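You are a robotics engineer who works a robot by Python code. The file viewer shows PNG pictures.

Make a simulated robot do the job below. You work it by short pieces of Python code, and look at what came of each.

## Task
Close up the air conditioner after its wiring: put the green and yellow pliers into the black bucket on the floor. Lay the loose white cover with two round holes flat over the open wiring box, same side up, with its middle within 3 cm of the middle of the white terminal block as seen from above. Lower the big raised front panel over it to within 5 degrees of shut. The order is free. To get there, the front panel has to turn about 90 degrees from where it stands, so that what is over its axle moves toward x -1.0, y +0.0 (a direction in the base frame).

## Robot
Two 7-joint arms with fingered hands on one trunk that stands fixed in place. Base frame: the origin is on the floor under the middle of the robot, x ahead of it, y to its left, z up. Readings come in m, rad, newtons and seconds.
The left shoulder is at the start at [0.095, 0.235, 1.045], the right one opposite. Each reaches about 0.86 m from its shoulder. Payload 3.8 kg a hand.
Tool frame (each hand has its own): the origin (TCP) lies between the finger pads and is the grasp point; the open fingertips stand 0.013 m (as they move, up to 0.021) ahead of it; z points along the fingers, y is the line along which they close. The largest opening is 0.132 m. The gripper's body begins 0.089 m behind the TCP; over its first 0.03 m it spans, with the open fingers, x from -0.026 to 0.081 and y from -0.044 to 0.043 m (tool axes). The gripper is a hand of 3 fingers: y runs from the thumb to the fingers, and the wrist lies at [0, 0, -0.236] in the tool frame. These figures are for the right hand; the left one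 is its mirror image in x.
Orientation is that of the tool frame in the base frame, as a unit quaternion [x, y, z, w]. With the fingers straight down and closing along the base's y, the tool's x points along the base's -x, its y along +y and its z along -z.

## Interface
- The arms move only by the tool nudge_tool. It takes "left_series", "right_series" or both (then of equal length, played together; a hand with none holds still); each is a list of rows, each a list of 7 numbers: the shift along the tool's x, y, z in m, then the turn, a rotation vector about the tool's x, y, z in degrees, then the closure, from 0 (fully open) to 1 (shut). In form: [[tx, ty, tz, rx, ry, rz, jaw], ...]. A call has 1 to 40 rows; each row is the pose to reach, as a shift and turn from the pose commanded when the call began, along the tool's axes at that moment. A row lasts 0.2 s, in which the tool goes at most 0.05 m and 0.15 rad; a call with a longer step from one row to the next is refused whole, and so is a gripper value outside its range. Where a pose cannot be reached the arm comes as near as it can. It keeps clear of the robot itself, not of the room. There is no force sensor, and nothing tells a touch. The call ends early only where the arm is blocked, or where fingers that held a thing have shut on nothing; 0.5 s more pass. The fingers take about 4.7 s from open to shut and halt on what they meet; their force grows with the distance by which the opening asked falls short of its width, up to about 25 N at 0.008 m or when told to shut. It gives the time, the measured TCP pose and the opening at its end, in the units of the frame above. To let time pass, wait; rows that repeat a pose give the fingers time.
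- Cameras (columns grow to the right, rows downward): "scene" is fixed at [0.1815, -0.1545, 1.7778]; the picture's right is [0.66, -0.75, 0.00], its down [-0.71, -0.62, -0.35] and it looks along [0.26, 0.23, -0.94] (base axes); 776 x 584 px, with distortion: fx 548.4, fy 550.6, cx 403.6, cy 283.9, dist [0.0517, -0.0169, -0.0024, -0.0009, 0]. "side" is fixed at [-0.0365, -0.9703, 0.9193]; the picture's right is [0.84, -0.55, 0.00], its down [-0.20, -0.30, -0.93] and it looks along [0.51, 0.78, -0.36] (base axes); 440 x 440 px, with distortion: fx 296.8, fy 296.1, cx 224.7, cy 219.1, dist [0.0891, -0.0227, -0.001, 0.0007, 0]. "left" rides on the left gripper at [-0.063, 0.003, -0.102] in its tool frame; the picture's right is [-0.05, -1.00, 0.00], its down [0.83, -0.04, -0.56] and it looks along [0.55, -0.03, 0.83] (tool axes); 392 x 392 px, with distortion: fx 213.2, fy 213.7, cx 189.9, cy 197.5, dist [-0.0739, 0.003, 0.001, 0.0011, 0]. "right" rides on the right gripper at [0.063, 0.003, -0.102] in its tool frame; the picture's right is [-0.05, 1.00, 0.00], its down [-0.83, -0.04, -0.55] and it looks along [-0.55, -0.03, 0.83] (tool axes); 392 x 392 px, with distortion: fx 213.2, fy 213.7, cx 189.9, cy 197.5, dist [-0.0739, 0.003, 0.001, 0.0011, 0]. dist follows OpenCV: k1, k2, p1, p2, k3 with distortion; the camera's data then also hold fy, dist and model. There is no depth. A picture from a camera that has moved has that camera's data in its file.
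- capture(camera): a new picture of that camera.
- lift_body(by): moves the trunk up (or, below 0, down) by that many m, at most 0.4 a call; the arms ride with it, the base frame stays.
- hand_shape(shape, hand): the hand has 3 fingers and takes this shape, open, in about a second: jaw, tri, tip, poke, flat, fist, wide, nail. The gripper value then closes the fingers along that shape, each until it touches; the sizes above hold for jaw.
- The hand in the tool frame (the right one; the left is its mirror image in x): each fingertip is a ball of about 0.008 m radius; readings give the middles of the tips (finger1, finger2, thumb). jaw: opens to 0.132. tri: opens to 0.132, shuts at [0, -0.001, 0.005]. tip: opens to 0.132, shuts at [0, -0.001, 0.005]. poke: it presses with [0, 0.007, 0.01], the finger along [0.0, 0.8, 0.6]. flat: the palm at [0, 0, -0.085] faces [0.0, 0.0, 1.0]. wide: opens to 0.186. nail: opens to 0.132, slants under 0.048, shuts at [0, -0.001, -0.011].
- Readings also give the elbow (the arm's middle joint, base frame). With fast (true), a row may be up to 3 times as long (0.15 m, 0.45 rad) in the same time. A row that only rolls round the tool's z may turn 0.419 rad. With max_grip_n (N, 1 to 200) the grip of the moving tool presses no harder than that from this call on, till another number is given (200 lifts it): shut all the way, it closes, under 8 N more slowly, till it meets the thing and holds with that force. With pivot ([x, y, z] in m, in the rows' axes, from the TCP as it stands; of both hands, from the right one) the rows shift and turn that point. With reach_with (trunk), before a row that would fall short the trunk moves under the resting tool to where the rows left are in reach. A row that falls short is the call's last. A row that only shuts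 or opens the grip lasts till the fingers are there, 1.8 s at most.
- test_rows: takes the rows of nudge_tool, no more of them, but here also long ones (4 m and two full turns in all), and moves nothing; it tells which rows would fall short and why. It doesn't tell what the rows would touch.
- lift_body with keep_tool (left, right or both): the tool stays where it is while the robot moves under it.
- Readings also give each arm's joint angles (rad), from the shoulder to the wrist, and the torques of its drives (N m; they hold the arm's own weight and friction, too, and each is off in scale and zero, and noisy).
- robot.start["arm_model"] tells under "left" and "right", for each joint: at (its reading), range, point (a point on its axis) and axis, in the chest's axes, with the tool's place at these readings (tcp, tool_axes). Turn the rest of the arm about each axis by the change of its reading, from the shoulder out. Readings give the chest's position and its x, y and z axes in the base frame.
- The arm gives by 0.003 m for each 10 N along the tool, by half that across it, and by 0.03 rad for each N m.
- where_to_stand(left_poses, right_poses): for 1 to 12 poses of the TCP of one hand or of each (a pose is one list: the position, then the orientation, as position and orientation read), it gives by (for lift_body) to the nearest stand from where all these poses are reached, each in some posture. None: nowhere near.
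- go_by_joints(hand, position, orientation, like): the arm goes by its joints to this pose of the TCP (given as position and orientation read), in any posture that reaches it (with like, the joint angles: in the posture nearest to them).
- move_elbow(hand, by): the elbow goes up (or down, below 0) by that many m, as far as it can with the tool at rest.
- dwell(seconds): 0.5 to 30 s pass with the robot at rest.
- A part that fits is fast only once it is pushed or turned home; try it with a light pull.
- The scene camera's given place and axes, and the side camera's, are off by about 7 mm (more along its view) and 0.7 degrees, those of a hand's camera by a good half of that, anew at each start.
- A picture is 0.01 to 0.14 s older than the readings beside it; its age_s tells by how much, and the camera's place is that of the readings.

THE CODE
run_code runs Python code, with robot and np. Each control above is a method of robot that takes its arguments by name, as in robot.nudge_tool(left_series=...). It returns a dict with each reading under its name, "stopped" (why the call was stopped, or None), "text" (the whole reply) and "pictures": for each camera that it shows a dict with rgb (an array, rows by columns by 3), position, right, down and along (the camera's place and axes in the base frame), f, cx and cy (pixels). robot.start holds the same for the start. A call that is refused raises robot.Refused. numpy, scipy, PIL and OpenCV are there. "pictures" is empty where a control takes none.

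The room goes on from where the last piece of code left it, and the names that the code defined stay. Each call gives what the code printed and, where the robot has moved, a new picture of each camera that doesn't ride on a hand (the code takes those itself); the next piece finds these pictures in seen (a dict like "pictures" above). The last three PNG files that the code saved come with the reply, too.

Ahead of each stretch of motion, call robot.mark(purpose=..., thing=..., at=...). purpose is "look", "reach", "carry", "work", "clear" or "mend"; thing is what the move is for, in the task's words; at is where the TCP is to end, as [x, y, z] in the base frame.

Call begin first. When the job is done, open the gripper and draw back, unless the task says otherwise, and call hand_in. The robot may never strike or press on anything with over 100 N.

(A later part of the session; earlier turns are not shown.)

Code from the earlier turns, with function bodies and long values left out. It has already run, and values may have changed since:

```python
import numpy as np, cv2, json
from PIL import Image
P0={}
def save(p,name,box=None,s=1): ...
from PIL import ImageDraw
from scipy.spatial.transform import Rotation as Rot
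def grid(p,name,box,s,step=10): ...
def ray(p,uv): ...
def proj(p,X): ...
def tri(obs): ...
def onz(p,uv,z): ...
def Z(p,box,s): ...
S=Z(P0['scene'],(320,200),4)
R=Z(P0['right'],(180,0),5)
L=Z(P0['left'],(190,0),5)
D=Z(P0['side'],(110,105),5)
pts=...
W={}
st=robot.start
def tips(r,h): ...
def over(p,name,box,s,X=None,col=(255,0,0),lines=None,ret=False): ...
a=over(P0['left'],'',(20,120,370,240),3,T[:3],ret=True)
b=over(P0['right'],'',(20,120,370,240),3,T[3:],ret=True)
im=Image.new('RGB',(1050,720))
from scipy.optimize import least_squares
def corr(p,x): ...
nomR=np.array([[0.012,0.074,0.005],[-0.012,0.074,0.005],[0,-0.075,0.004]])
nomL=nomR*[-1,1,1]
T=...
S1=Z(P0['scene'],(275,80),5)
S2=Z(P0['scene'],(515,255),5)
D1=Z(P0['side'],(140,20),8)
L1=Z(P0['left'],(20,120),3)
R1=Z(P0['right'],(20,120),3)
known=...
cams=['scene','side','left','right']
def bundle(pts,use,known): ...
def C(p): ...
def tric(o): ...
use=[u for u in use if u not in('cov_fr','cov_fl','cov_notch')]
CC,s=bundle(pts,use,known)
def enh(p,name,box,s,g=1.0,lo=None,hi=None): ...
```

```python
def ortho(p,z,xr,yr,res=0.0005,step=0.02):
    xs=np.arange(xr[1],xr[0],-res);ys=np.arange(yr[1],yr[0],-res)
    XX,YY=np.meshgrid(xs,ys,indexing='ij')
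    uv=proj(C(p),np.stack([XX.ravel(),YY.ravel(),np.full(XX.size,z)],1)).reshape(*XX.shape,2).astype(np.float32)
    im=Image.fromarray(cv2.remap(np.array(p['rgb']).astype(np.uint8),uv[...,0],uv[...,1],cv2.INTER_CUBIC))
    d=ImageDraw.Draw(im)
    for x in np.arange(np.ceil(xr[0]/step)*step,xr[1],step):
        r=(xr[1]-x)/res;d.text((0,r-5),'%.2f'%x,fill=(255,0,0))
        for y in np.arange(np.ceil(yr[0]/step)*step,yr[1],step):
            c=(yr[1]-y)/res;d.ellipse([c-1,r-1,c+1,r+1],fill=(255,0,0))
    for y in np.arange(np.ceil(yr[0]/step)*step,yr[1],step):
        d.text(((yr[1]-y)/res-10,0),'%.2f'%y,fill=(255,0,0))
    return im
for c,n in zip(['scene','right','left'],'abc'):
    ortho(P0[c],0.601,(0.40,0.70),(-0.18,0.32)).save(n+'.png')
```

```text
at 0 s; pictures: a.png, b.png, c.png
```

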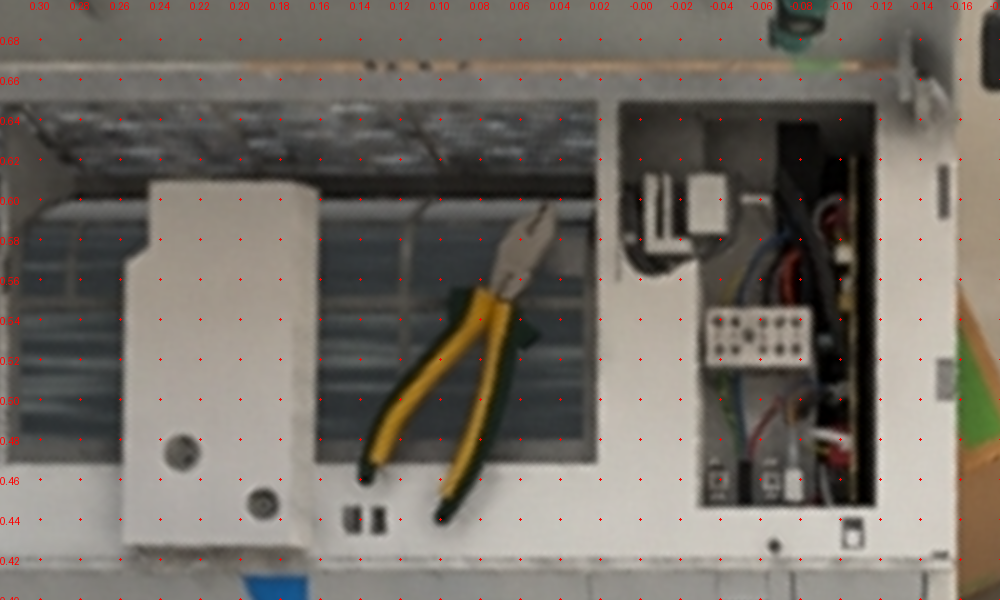

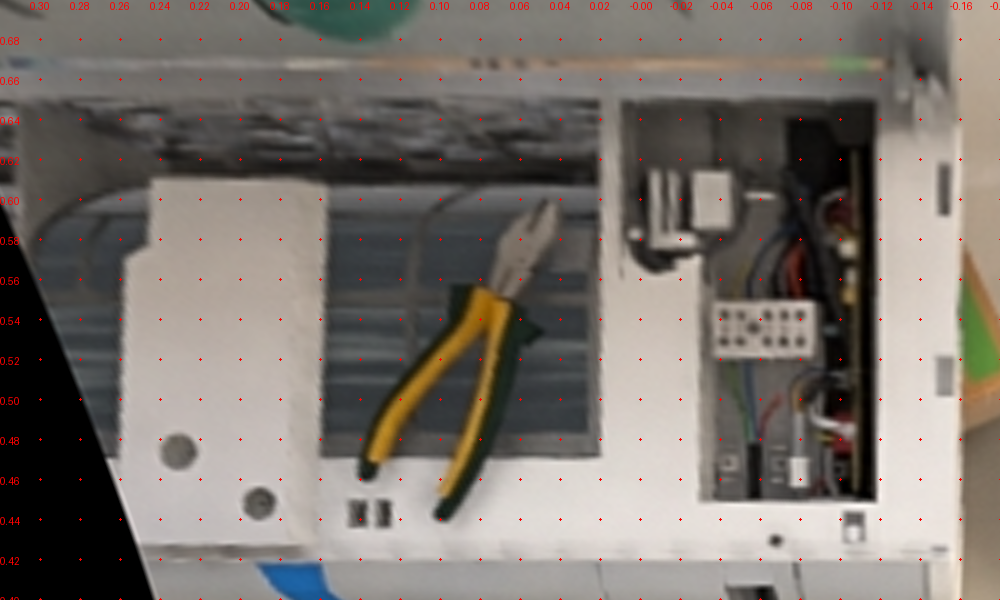

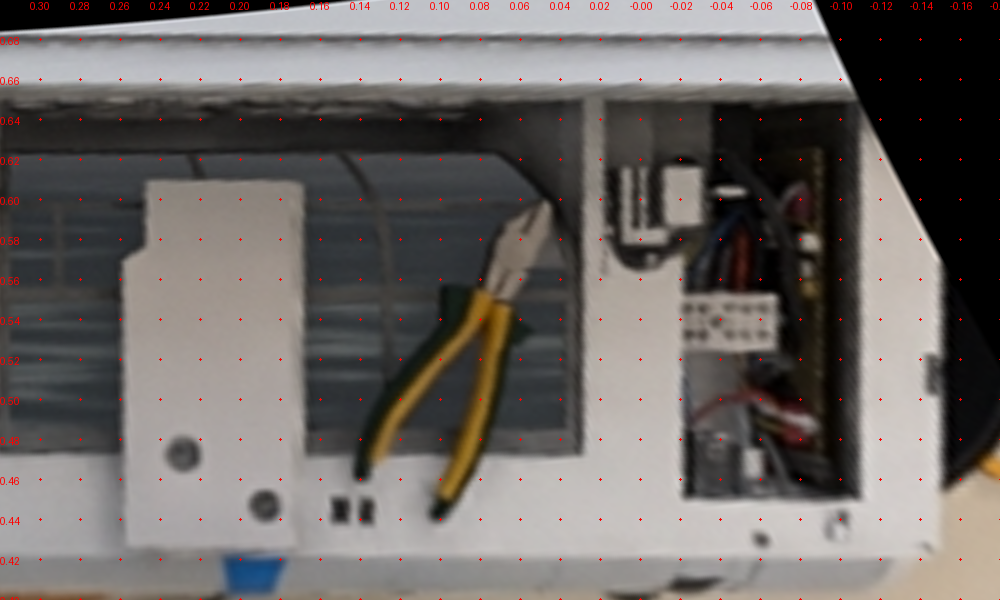

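```python
a=over(P0['scene'],'',(490,395,630,525),4,ret=True);b=over(P0['side'],'',(200,285,340,415),4,ret=True);c=over(P0['right'],'',(60,5,200,135),4,ret=True)
im=Image.new('RGB',(1120,1040));im.paste(a,(0,0));im.paste(b,(560,0));im.paste(c,(0,520));im.save('a.png')
save(P0['scene'],'b.png',(470,225,600,355),8)
save(P0['side'],'c.png',(215,115,285,215),10)
```

```text
at 0 s; pictures: a.png, b.png, c.png
```

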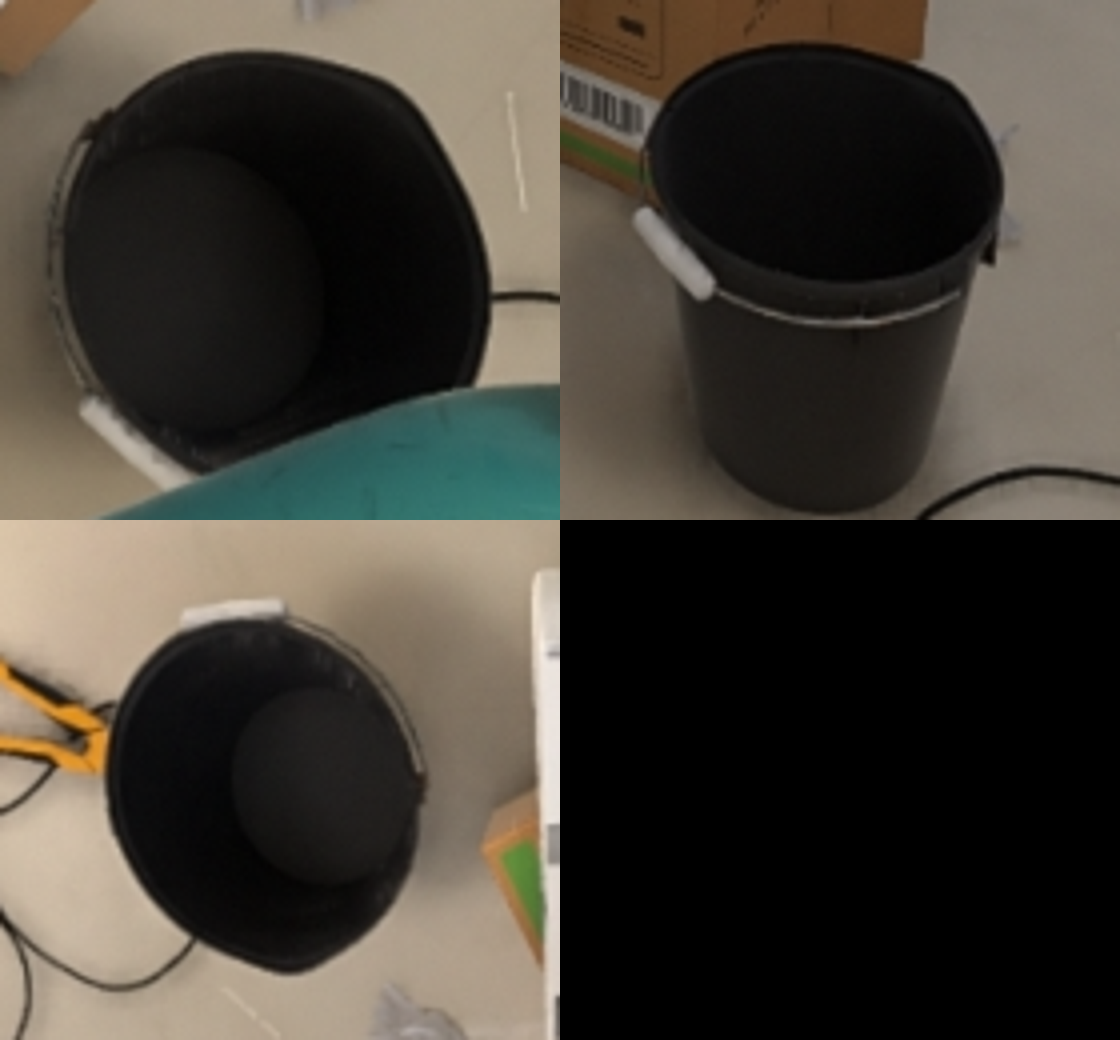

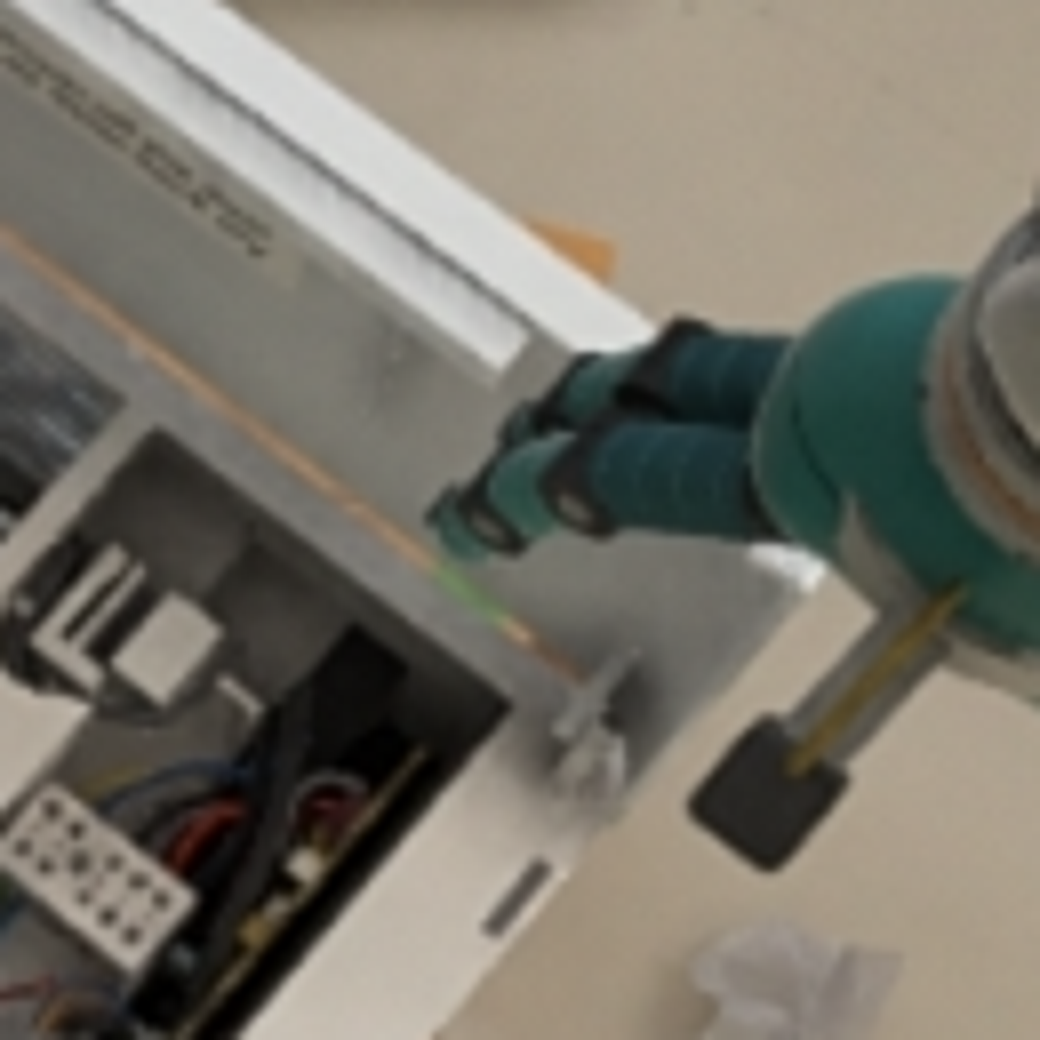

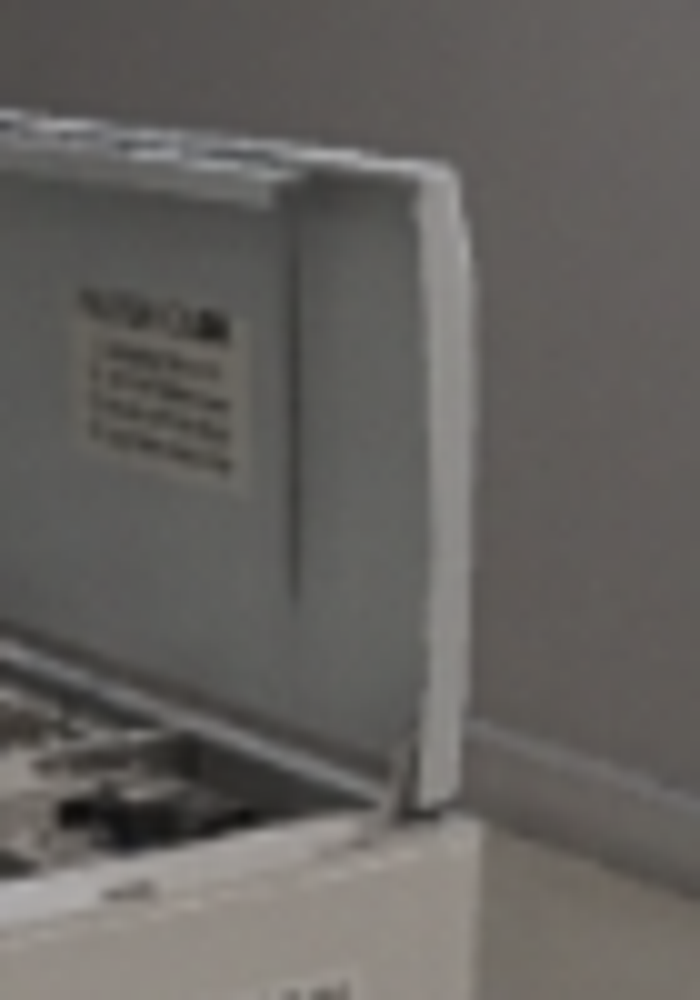

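```python
Sb=Z(P0['scene'],(490,395),4);Db=Z(P0['side'],(200,285),4);Rb=Z(P0['right'],(60,5),4)
rim=[Sb(250,50),Sb(150,80),Sb(63,260),Sb(491,300),Sb(478,370),Sb(85,360),
Db(810-560,42),Db(648-560,150),Db(1003-560,185),Db(840-560,288),Db(700-560,72),Db(720-560,252),Db(950-560,262),
Rb(107,770-520),Rb(240,618-520),Rb(140,665-520),Rb(145,880-520),Rb(413,850-520),Rb(360,672-520)]
def fr(x): return [np.linalg.norm(onz(C(p),uv,x[2])[:2]-x[:2])-x[3] for p,uv in rim]
s=least_squares(fr,[0.4,-0.35,0.27,0.13]);print(s.x,s.fun)
for o in [Sb(325,290),Sb(180,147),Sb(190,432),Rb(232,785-520),Rb(330,688-520),Rb(330,885-520)]: print(onz(C(o[0]),o[1],0.008))
Sp=Z(P0['scene'],(470,225),8);Dp=Z(P0['side'],(215,115),10)
pp={'rib_in_top':[Sp(499,372),R(391,910),Dp(272,183)],
'rib_in_bot':[Sp(492,386),R(386,895),Dp(272,207)],
'rib_out_top':[Sp(531,332),R(391,948),Dp(306,172)],
'corner_top_in':[Sp(806,592),R(112,933),Dp(418,170)],
'hinge':[Sp(575,745),R(128,745),Dp(385,820)],
'box_fr':[Sp(511,703),R(172,735),Dp(375,806)]}
for k,o in pp.items():
    X,e=tric(o);W[k]=X;print(k,X,np.array(e).tolist())
def ony(o,y):
    a,d=ray(C(o[0]),o[1]);return a+d*(y-a[1])/d[1]
def onx(o,x):
    a,d=ray(C(o[0]),o[1]);return a+d*(x-a[0])/d[0]
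def oz(o,z): return onz(C(o[0]),o[1],z)
for q in [(418,170),(455,168),(472,260),(428,400),(475,400),(428,600),(470,600),(420,805),(458,800),(478,820)]: print(q,ony(Dp(*q),-0.158))
print('top',oz(Sp(220,0),0.84),oz(Sp(100,0),0.84),oz(R(400,1003),0.84),oz(R(400,958),0.84))
print('left end',onx(D(268,78),0.645),oz((P0['scene'],np.array([228,185])),0.593))
```

```text
[ 0.4952 -0.396   0.2666  0.1373] [ 0.0006  0.0002  0.0002  0.0019  0.0013  0.0031  0.0029  0.0006  0.0014
  0.0004 -0.0036 -0.0003 -0.0008 -0.0011 -0.0001  0.0018 -0.0052 -0.0008
 -0.0025]
[ 0.5598 -0.4765  0.008 ]
[ 0.572  -0.3318  0.008 ]
[ 0.4108 -0.459   0.008 ]
[ 0.4844 -0.497   0.008 ]
[ 0.3983 -0.3709  0.008 ]
[ 0.5992 -0.4018  0.008 ]
rib_in_top [ 0.6269 -0.0724  0.8187] [[0.1, 0.1], [0.3, -0.2], [0.1, -0.0]]
rib_in_bot [ 0.6267 -0.0724  0.8104] [[-0.1, 0.0], [-0.1, 0.1], [-0.0, -0.0]]
rib_out_top [ 0.6397 -0.0724  0.8213] [[0.4, -0.2], [-0.3, 0.3], [-0.4, 0.1]]
corner_top_in [ 0.6241 -0.1586  0.8296] [[-0.0, 0.0], [0.2, -0.3], [0.2, -0.1]]
hinge [ 0.6505 -0.1361  0.5949] [[-1.1, 0.5], [1.5, -2.3], [2.4, -0.7]]
box_fr [ 0.6517 -0.1166  0.593 ] [[0.0, 0.2], [0.5, -0.4], [0.4, -0.1]]
(418, 170) [ 0.6238 -0.158   0.8293]
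(455, 168) [ 0.6398 -0.158   0.8292]
(472, 260) [ 0.6493 -0.158   0.7986]
(428, 400) [ 0.6327 -0.158   0.7528]
(475, 400) [ 0.6539 -0.158   0.7509]
(428, 600) [ 0.6369 -0.158   0.6821]
(470, 600) [ 0.6564 -0.158   0.6797]
(420, 805) [ 0.6375 -0.158   0.6058]
(458, 800) [ 0.6555 -0.158   0.6047]
(478, 820) [ 0.6657 -0.158   0.5953]
top [0.6505 0.0336 0.84  ] [0.6317 0.0553 0.84  ] [ 0.6471 -0.0733  0.84  ] [ 0.6311 -0.0754  0.84  ]
left end [0.645  0.6953 0.8246] [0.4191 0.6538 0.593 ]
at 0 s; pictures: none, as the robot has not moved
```

```python
from scipy.spatial.transform import Slerp
DOWN=Rot.from_quat([0,1,0,0])
def O(yaw=0,pitch=0,roll=0):
    # pitch>0: fingers lean to +x (wrist toward robot); roll>0: fingers lean to +y
    return Rot.from_euler('x',roll,degrees=True)*Rot.from_euler('y',-pitch,degrees=True)*Rot.from_euler('z',yaw,degrees=True)*DOWN
def pose(p,R): return [float(v) for v in list(p)+list(R.as_quat())]
cmd={h:(np.array(st[h+'_position']),Rot.from_quat(st[h+'_orientation']),0.0) for h in('left','right')}
def rows(h,path):
    p0,R0,_=cmd[h]
    return [[float(v) for v in list(R0.inv().apply(np.array(p)-p0))+list((R0.inv()*Rr).as_rotvec(degrees=True))+[min(1,max(0,j))]] for p,Rr,j in path]
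def show(r): print(r['text'] if isinstance(r,dict) else r)
show(robot.where_to_stand(right_poses=[pose([0.527,0.08,0.6],O(-26.5))]))
for z in (0.3,0.2,0.1,0.05,0.03):
    print(z);show(robot.where_to_stand(right_poses=[pose([0.495,-0.396,z],O(-26.5))]))
show(robot.where_to_stand(left_poses=[pose([0.52,0.21,0.6],O(0)),pose([0.535,-0.06,0.6],O(-8))]))
show(robot.test_rows(right_series=rows('right',[([0.527,0.05,0.72],O(-26.5),0.6),([0.527,0.08,0.6],O(-26.5),0.6),([0.51,0.06,0.68],O(-26.5),0.6),([0.495,-0.396,0.66],O(-26.5),0.6),([0.495,-0.396,0.45],O(-26.5),0.6),([0.495,-0.396,0.40],O(-26.5),0.6),([0.495,-0.396,0.35],O(-26.5),0.6)])))
show(robot.test_rows(left_series=rows('left',[([0.52,0.21,0.7],O(0),0.2),([0.52,0.21,0.6],O(0),0.2),([0.535,-0.06,0.63],O(-8),0.2),([0.535,-0.06,0.6],O(-8),0.2)])))
for q in [(98,90),(100,120),(85,165),(60,200)]: print(q,ony((P0['side'],np.array(q)),0.0),ony((P0['side'],np.array(q)),-0.06))
print(ony((P0['side'],np.array([126,280])),-0.12))
```

```text
by: -0.2
0.3
by: -0.2
0.2
by: -0.3
0.1
by: -0.3
0.05
by: -0.3
0.03
by: -0.3
by: -0.2
every row is in reach
right fingertips at the last pose, as now bent (base frame): [[0.517, -0.324, 0.344], [0.539, -0.335, 0.344], [0.461, -0.463, 0.345]]
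every row is in reach
left fingertips at the last pose, as now bent (base frame): [[0.557, 0.013, 0.597], [0.534, 0.016, 0.597], [0.525, -0.133, 0.598]]
(98, 90) [0.1757 0.     0.9457] [ 0.1626 -0.06    0.9441]
(100, 120) [0.1682 0.     0.8673] [ 0.1555 -0.06    0.8705]
(85, 165) [0.1074 0.     0.743 ] [ 0.0985 -0.06    0.7539]
(60, 200) [0.0261 0.     0.6482] [ 0.0222 -0.06    0.665 ]
[ 0.15   -0.12    0.3942]
at 0 s; pictures: scene, side
```

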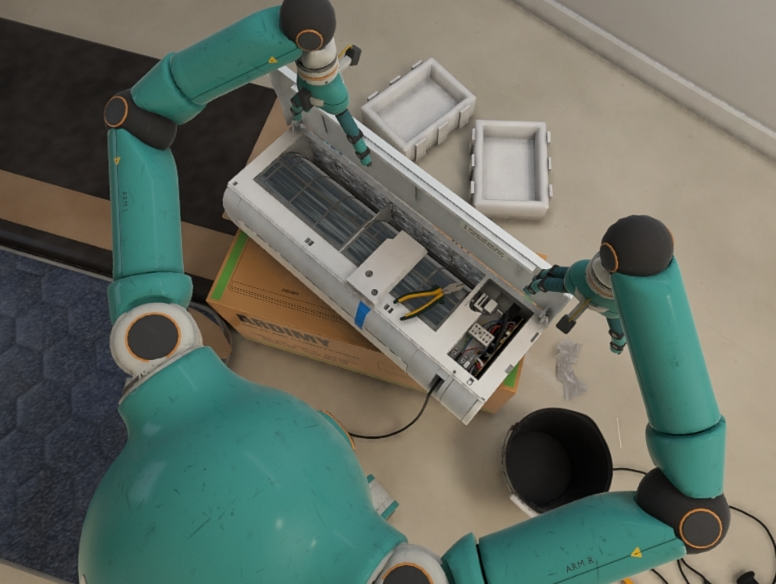

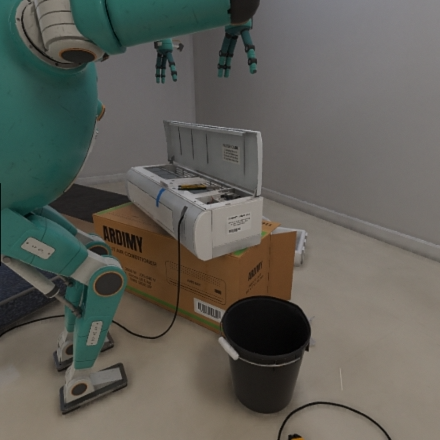

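```python
def brief(r):
    print('t',r['time'],'stopped',r['stopped'])
    for h in('left','right'):
        print(h,r[h+'_position'],r[h+'_orientation'],'open',r[h+'_opening'],r[h+'_shape'],'tips',r[h+'_fingertips'],'\n  q',r[h+'_joint angles'],'tau',r[h+'_joint torques'],'elbow',r[h+'_elbow'])
    print('chest',r['chest position'],r['chest axes'][0],r['trunk travel left (down, up)'])
def sync(r,hs=('left','right')):
    for h in hs: cmd[h]=(np.array(r[h+'_position']),Rot.from_quat(r[h+'_orientation']),cmd[h][2])
def cap(c):
    p=robot.capture(camera=c)['pictures'][c];p['cam']=c;return p
robot.mark(purpose='reach',thing='green and yellow pliers',at=[0.527,0.08,0.6])
r=robot.hand_shape(shape='nail',hand='right');brief(r)
r=robot.lift_body(by=-0.2);brief(r);sync(r)
```

```text
t 0.9 stopped None
left [0.5194, 0.3156, 1.0033] [0.0, 1.0, 0.0, 0.0] open 0.1318 jaw tips [[-0.0125, 0.0737, 0.0048], [0.0117, 0.0739, 0.0045], [-0.0002, -0.0749, 0.0036]] 
  q [1.969, 1.403, -0.887, 1.602, -1.37, 2.0, -0.834] tau [12.93, 4.37, 6.95, -0.95, -0.01, 0.04, 0.01] elbow [0.2982, 0.4783, 1.1116]
right [0.5272, -0.176, 1.0018] [0.001, 1.0, 0.0, 0.0] open 0.1317 nail tips [[0.0115, 0.0748, 0.0054], [-0.0124, 0.0735, 0.0055], [0.0003, -0.075, 0.004]] 
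  q [2.058, 1.073, -0.899, 1.597, 1.744, -2.011, -0.513] tau [20.42, 3.72, 4.81, -1.0, 0.23, -0.14, 0.26] elbow [0.3708, -0.3966, 1.1061]
chest [0.0485, -0.0001, 1.0393] [0.8684, 0.0, -0.4958] [-0.342, 0.14]
t 3.9 stopped None
left [0.5202, 0.3168, 0.8059] [0.0, 1.0, 0.001, 0.0] open 0.1318 jaw tips [[-0.0125, 0.0737, 0.0048], [0.0117, 0.0739, 0.0045], [-0.0002, -0.0749, 0.0036]] 
  q [2.155, 1.553, -0.845, 1.782, -1.288, 2.012, -0.735] tau [10.27, 3.71, 6.81, -1.72, -0.12, -0.06, -0.03] elbow [0.3239, 0.4948, 0.9064]
right [0.5269, -0.1759, 0.8026] [0.001, 1.0, 0.0, -0.001] open 0.1317 nail tips [[0.0115, 0.0748, 0.0054], [-0.0124, 0.0735, 0.0055], [0.0003, -0.075, 0.004]] 
  q [2.274, 1.194, -0.901, 1.782, 1.836, -2.012, -0.375] tau [18.14, 2.8, 4.42, -1.37, 0.12, 0.01, 0.23] elbow [0.4022, -0.4127, 0.9017]
chest [0.0929, -0.0, 0.8438] [0.7448, 0.0, -0.6673] [-0.142, 0.34]
at 4 s; pictures: scene, side
```

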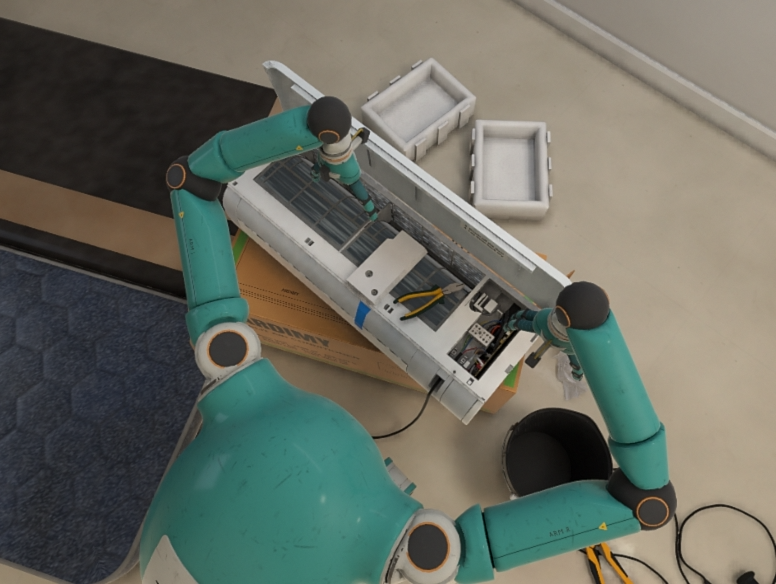

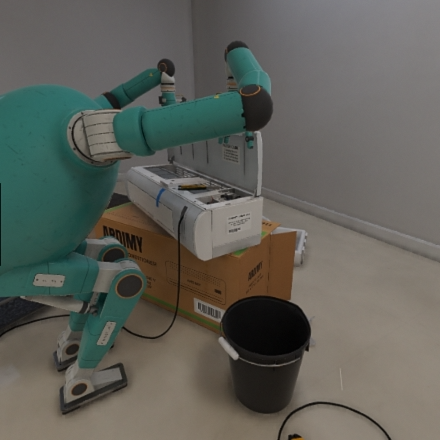

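```python
P1={c:cap(c) for c in cams}
save(P1['right'],'a.png',(150,0,392,200),4.5)
save(P1['left'],'b.png',(150,0,392,200),4.5)
ortho(P1['left'],0.601,(0.40,0.70),(-0.10,0.40)).save('c.png')
```

```text
at 4 s; pictures: a.png, b.png, c.png
```

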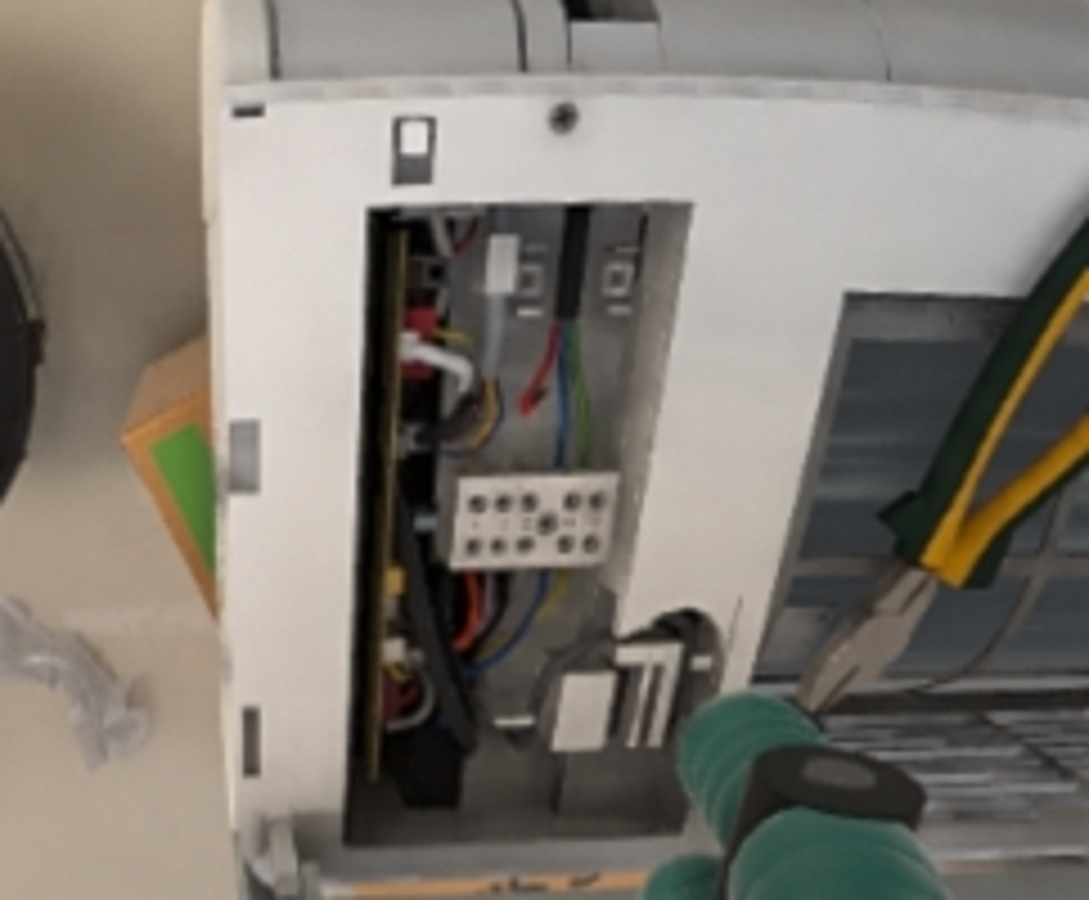

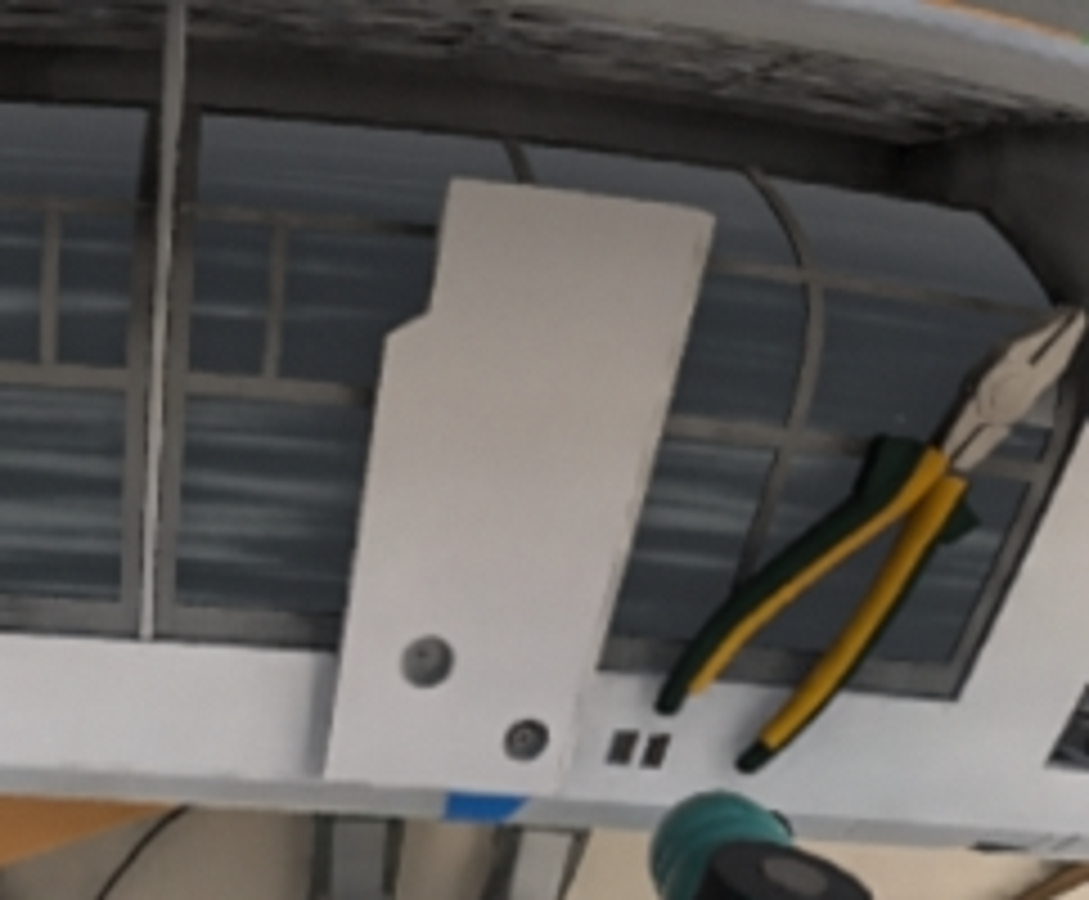

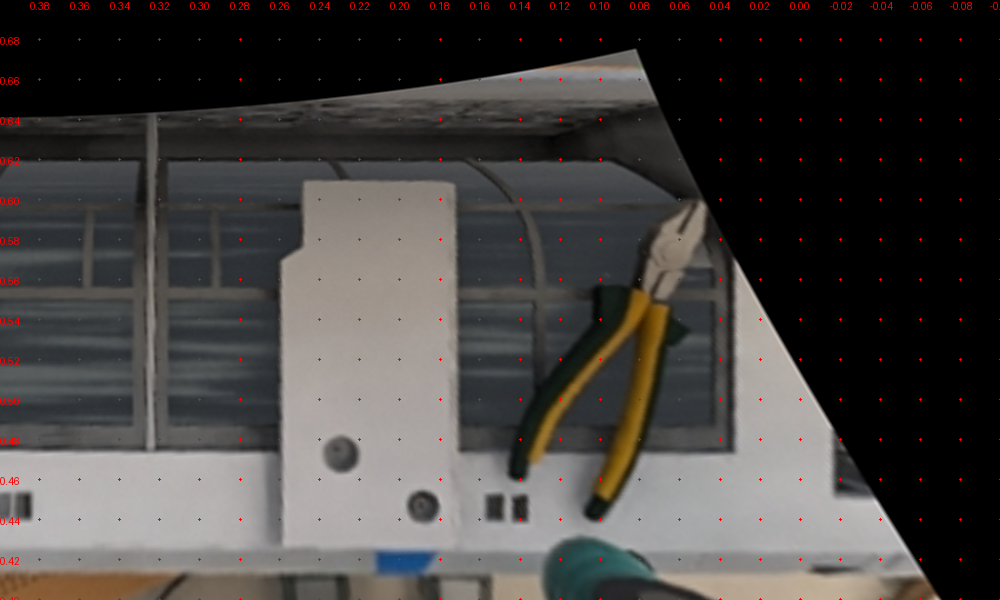

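```python
Ra=Z(P1['right'],(150,0),4.5);La=Z(P1['left'],(150,0),4.5)
pts['screw']+= [Ra(564,118)];pts['box_nr']+=[Ra(367,207)];pts['box_nl']+=[Ra(694,203),La(1046,767)];pts['filt_nr']+=[Ra(844,292),La(958,699)]
pts['term']+=[Ra(534,522)];pts['slotR']+=[Ra(244,457)];pts['hole1']+=[La(526,739)];pts['hole2']+=[La(427,661)]
pts['slot1']+=[La(623,746)];pts['slot2']+=[La(656,750)];pts['pl_joint']+=[Ra(934,572),La(950,462)]
pts['box_fr']=pp['box_fr']+[Ra(343,846)];pts['box_fl']+=[Ra(682,833)]
pts['cov_fl']+=[La(452,180)];pts['cov_notch']+=[La(387,333)];pts['cov_nl']+=[La(324,778)]
pts['grid1']=[S(420,322),R(692,503),L(433,411),La(795,439),Ra(1050,565)]
pts['motor']=[S(684,424),R(350,624),L(793,333),Ra(582,712)]
pts['rimcorner']=[S(646,452),R(368,563),Ra(614,636)]
use=['screw','box_nr','box_nl','filt_nr','term','slotR','hole1','hole2','slot1','slot2','box_fr','box_fl','grid1','motor','pl_h1','pl_h2']
for k in ('rib_in_top','rib_in_bot'): pts[k]=pp[k];use.append(k)
CC,s=bundle(pts,use,known);print(CC,s.cost)
for k,o in pts.items():
    X,e=tric(o);W[k]=X;print(k,X,np.array(e).tolist())
```

```text
{'scene': array([-0.0037, -0.0054, -0.0141, -0.0027, -0.009 ,  0.0016]), 'side': array([-0.    ,  0.0005, -0.0075, -0.0071,  0.0009, -0.002 ]), 'left': array([ 0.0035,  0.0003, -0.0024, -0.0017,  0.0047, -0.0045]), 'right': array([ 0.0036, -0.0013, -0.0012,  0.0024, -0.0015, -0.0033])} 23.5570456303289
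hole1 [0.4468 0.188  0.5998] [[0.2, -0.0], [-0.2, 0.1], [-0.1, -0.2], [-0.3, -0.1], [0.3, -0.2]]
hole2 [0.4723 0.229  0.6   ] [[-0.2, 0.0], [0.2, 0.0], [-0.2, 0.1], [0.3, 0.1], [0.3, 0.3]]
screw [ 0.4273 -0.0675  0.5921] [[-0.1, -0.1], [0.1, -0.1], [0.2, 0.0], [0.1, 0.1], [0.4, -0.2]]
box_nr [ 0.4476 -0.1189  0.5911] [[-0.0, 0.2], [-0.2, 0.1], [-0.0, 0.1], [0.5, 0.4]]
box_nl [ 0.448  -0.029   0.5909] [[-0.3, -0.2], [-0.1, 0.1], [0.1, 0.4], [-0.2, 0.0], [-0.4, 0.3], [0.4, -0.5]]
box_fr [ 0.6508 -0.1188  0.5908] [[0.1, 0.3], [0.2, -0.5], [0.4, -0.0], [0.5, 0.2]]
box_fl [0.6516 0.0115 0.5889] [[-0.0, -0.1], [-0.3, 0.1], [0.4, -0.2]]
filt_nr [0.4703 0.0222 0.5892] [[-0.0, 0.3], [-0.1, 0.1], [-0.1, 0.1], [0.3, 0.4], [-0.0, 0.0]]
term [ 0.5367 -0.0595  0.5796] [[0.0, -0.1], [-0.0, -0.1], [-0.0, 0.0], [0.0, 0.1]]
cov_fr [0.6094 0.165  0.5852] [[-0.1, -0.4], [-0.1, -0.5], [0.3, -0.3]]
cov_fl [0.6099 0.2458 0.5939] [[-0.6, -0.4], [-0.3, -0.4], [0.3, -0.4], [0.6, -0.2]]
cov_notch [0.5693 0.2583 0.5957] [[0.1, -0.7], [-0.2, -0.7], [-0.1, -0.4], [0.3, 0.6]]
cov_nl [0.4263 0.2569 0.599 ] [[-0.3, 0.0], [-0.3, -0.1], [0.9, -0.1]]
cov_nr [0.4257 0.1692 0.5906] [[0.0, 0.9], [1.1, -0.1], [0.2, -0.7]]
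pl_tip [0.5983 0.0444 0.5953] [[0.5, -0.3], [0.0, -0.1], [-0.4, 0.4]]
pl_h1 [0.4389 0.1005 0.5963] [[0.1, 0.1], [0.2, -0.0], [-0.1, -0.0]]
pl_h2 [0.4592 0.1381 0.5962] [[0.2, 0.2], [0.2, -0.1], [-0.1, -0.1]]
pl_joint [0.5513 0.0718 0.596 ] [[-0.3, 0.2], [0.0, 0.1], [0.6, -0.2], [0.1, 0.1], [-0.6, 0.0]]
slot1 [0.4413 0.1461 0.5888] [[-0.2, -0.2], [-0.2, -0.1], [0.1, -0.0], [0.1, 0.0]]
slot2 [0.4412 0.1333 0.5897] [[-0.1, -0.0], [0.1, -0.3], [0.0, -0.1], [0.2, -0.1]]
slotR [ 0.5114 -0.1545  0.5908] [[-0.0, 0.1], [-0.3, 0.0], [-0.2, -0.1], [-0.2, -0.1], [0.0, 0.2]]
grid1 [0.5514 0.1218 0.5857] [[0.4, -0.5], [0.1, 0.4], [0.6, 1.0], [-1.4, -0.2], [-0.3, -0.4]]
motor [ 0.6026 -0.0337  0.5832] [[-0.0, 0.0], [-0.2, 0.0], [0.1, -0.2], [0.4, -0.2]]
rimcorner [ 0.5745 -0.0278  0.5842] [[-0.1, 0.1], [-0.2, 0.2], [0.2, -0.1]]
rib_in_top [ 0.6267 -0.0732  0.8175] [[0.0, -0.1], [0.0, -0.2], [0.0, -0.0]]
rib_in_bot [ 0.6264 -0.0732  0.8091] [[-0.1, -0.1], [-0.3, 0.1], [-0.1, -0.0]]
at 4 s; pictures: none, as the robot has not moved
```

```python
from math import comb
def bez(ctrl,t):
    n=len(ctrl)-1;return sum(comb(n,i)*(1-t)**(n-i)*t**i*np.array(c,float) for i,c in enumerate(ctrl))
def ease(t): return 0.5-0.5*np.cos(np.pi*t)
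def curve(start,ctrl,R1,j1,n,e=ease):
    p0,R0,j0=start
    ts=np.linspace(0,1,200);Pp=np.array([bez([p0]+list(ctrl),t) for t in ts]);L_=np.r_[0,np.cumsum(np.linalg.norm(np.diff(Pp,axis=0),axis=1))]+np.linspace(0,1e-9,200)
    sl=Slerp([0,1],Rot.concatenate([R0,R1]));out=[]
    for i in range(1,n+1):
        s=min(1,e(i/n));p=np.array([np.interp(s*L_[-1],L_,Pp[:,k]) for k in range(3)])
        out.append((p,sl(s),j0+(j1-j0)*i/n))
    return out
def go(left=None,right=None,test=False,**kw):
    a={}
    if left: a['left_series']=rows('left',left)
    if right: a['right_series']=rows('right',right)
    if test:
        r=robot.test_rows(**a);print(r['text']);return r
    r=robot.nudge_tool(**a,**kw)
    for h,pa in(('left',left),('right',right)):
        if pa:
            cmd[h]=(np.array(pa[-1][0],float),pa[-1][1],pa[-1][2])
            print(h,'err',np.array(r[h+'_position'])-cmd[h][0],(cmd[h][1].inv()*Rot.from_quat(r[h+'_orientation'])).as_rotvec(degrees=True))
    if r['stopped']: print(r['text'][:600]);sync(r)
    brief(r);globals()['last']=r;return r
path=curve(cmd['right'],[[0.527,0.07,0.76],[0.529,0.078,0.645]],O(-26.5),0.62,15)
t=go(right=path,test=True)
if 'every row' in t['text']:
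    r=go(right=path)
    P2={c:cap(c) for c in cams}
    over(C(P2['right']),'a.png',(0,0,392,392),2.7,np.vstack([tips(r,'right'),[[0.529,0.078,0.596]]]))
    ortho(P2['right'],0.597,(0.44,0.64),(0.0,0.28),res=0.00027).save('b.png')
```

```text
every row is in reach
right fingertips at the last pose, as now bent (base frame): [[0.552, 0.149, 0.639], [0.573, 0.139, 0.639], [0.496, 0.011, 0.639]]
right err [ 0.0004  0.0004 -0.0014] [ 0.0853 -0.1378 -0.3733]
t 7.3 stopped None
left [0.5204, 0.3165, 0.8049] [0.0, 1.0, 0.001, -0.001] open 0.1318 jaw tips [[-0.0125, 0.0737, 0.0048], [0.0117, 0.0739, 0.0045], [-0.0002, -0.0749, 0.0036]] 
  q [2.155, 1.553, -0.852, 1.782, -1.29, 2.009, -0.737] tau [10.53, 3.57, 6.81, -1.37, -0.02, -0.01, 0.01] elbow [0.3239, 0.4948, 0.9064]
right [0.5294, 0.0784, 0.6436] [0.226, 0.974, -0.001, 0.001] open 0.0519 nail tips [[0.0129, 0.033, -0.008], [-0.0118, 0.0334, -0.0099], [0.0003, -0.0349, -0.01]] 
  q [2.388, 0.552, -1.408, 1.473, 1.688, -1.546, 0.326] tau [23.53, 4.0, 5.08, -0.44, 0.2, -0.09, 0.24] elbow [0.4621, -0.2094, 0.8833]
chest [0.0928, -0.0, 0.8441] [0.7451, 0.0, -0.667] [-0.142, 0.34]
at 7 s; pictures: scene, side, a.png, b.png
```

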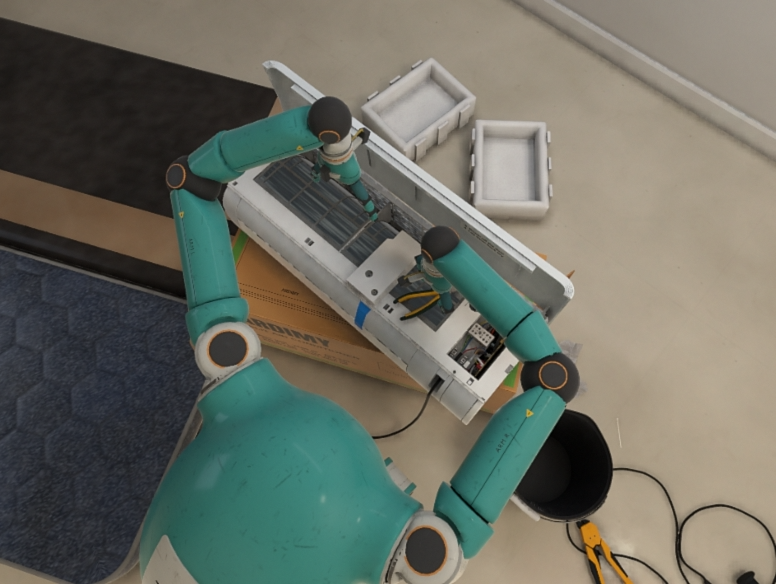

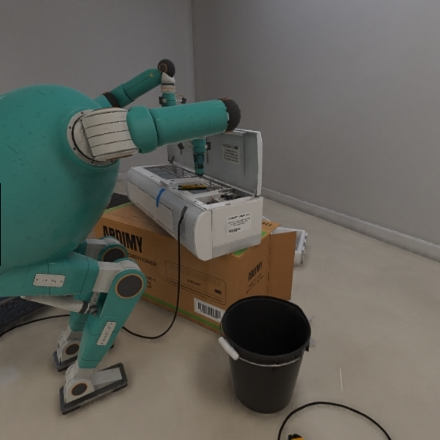

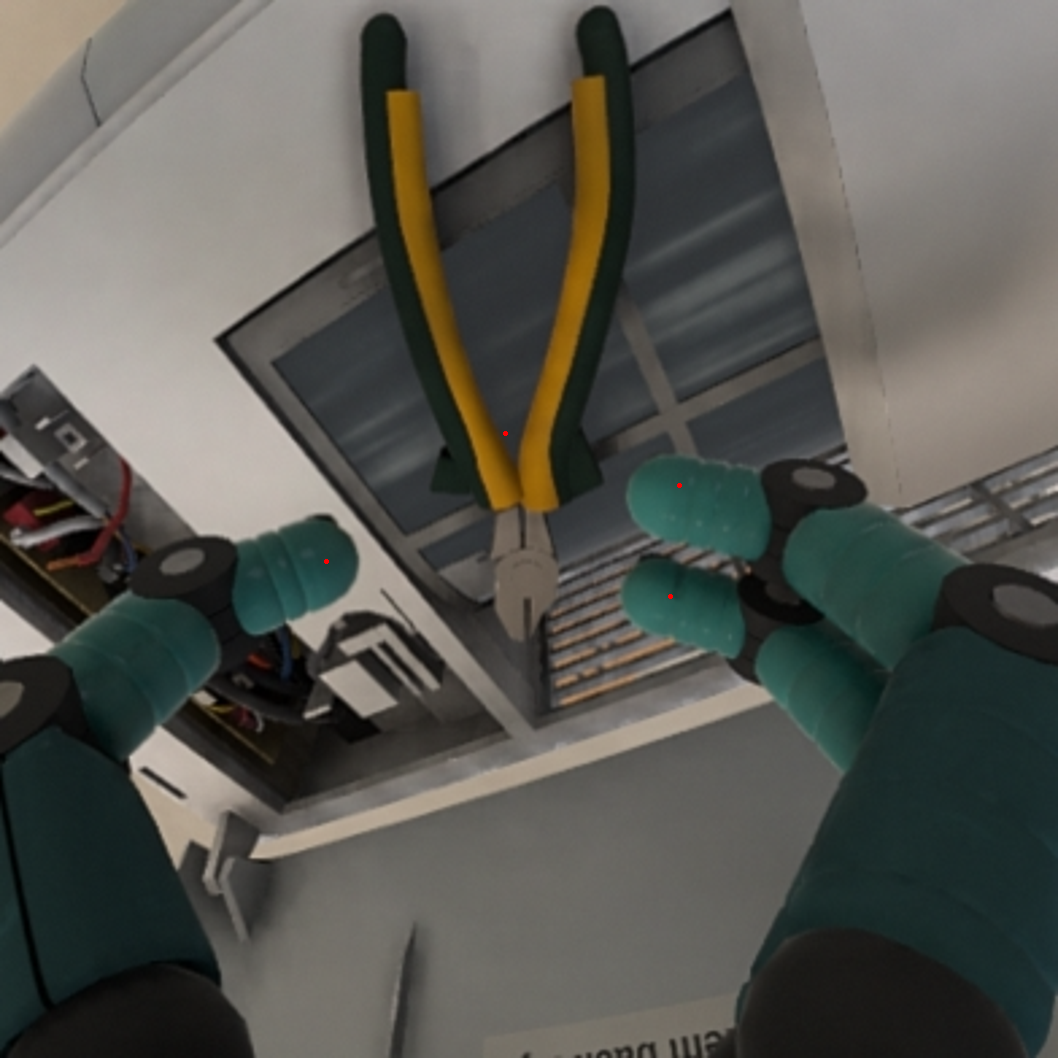

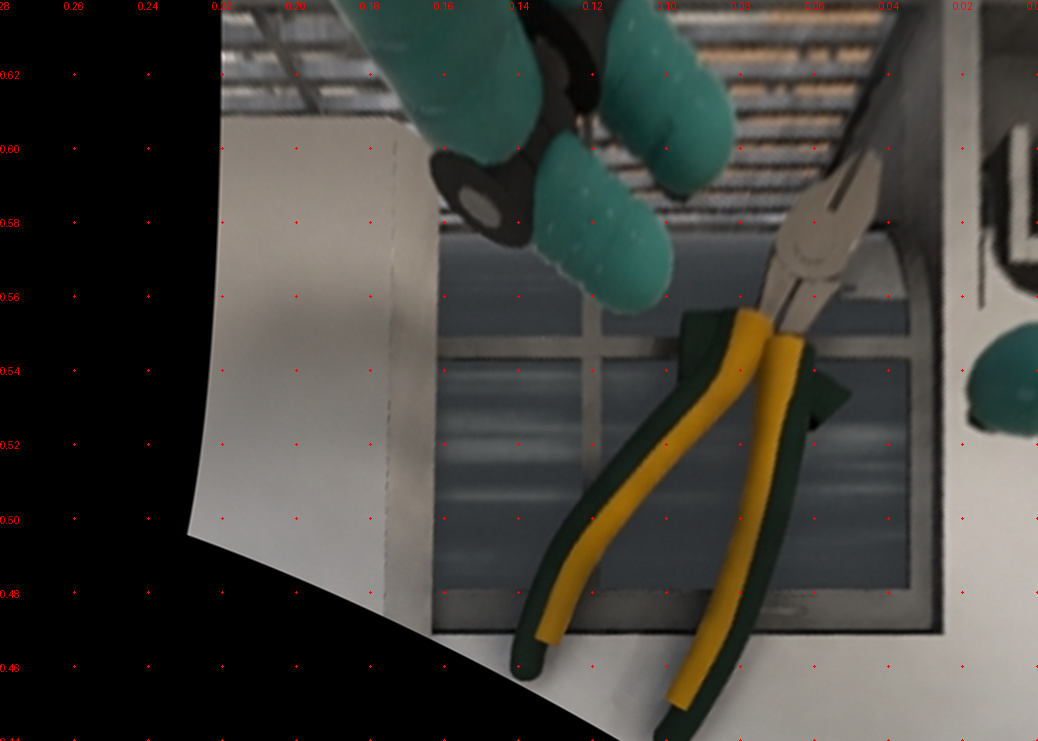

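```python
robot.mark(purpose='reach',thing='green and yellow pliers',at=[0.529,0.082,0.586])
path=curve(cmd['right'],[[0.529,0.082,0.625],[0.529,0.082,0.586]],O(-26.5),0.62,6)
r=go(right=path)
P3=cap('right')
over(C(P3),'a.png',(0,0,392,392),2.7,tips(r,'right'))
```

```text
right err [ 0.0013  0.     -0.0013] [-0.0263 -0.1116 -0.3733]
t 9.0 stopped None
left [0.5203, 0.3164, 0.8049] [0.0, 1.0, 0.001, -0.001] open 0.1318 jaw tips [[-0.0125, 0.0737, 0.0048], [0.0117, 0.0739, 0.0045], [-0.0002, -0.0749, 0.0036]] 
  q [2.155, 1.553, -0.852, 1.782, -1.29, 2.009, -0.737] tau [10.67, 3.95, 7.27, -1.53, -0.06, 0.01, -0.02] elbow [0.3239, 0.4948, 0.9064]
right [0.5303, 0.082, 0.5847] [0.226, 0.974, 0.0, 0.001] open 0.05 nail tips [[0.0112, 0.0331, -0.0099], [-0.0117, 0.0334, -0.0098], [0.0007, -0.0337, -0.0109]] 
  q [2.311, 0.518, -1.471, 1.461, 1.618, -1.456, 0.33] tau [21.75, 3.37, 4.57, -0.13, 0.26, -0.14, 0.27] elbow [0.4643, -0.2066, 0.8555]
chest [0.0927, -0.0, 0.8443] [0.7452, 0.0, -0.6668] [-0.142, 0.34]
at 9 s; pictures: scene, side, a.png
```

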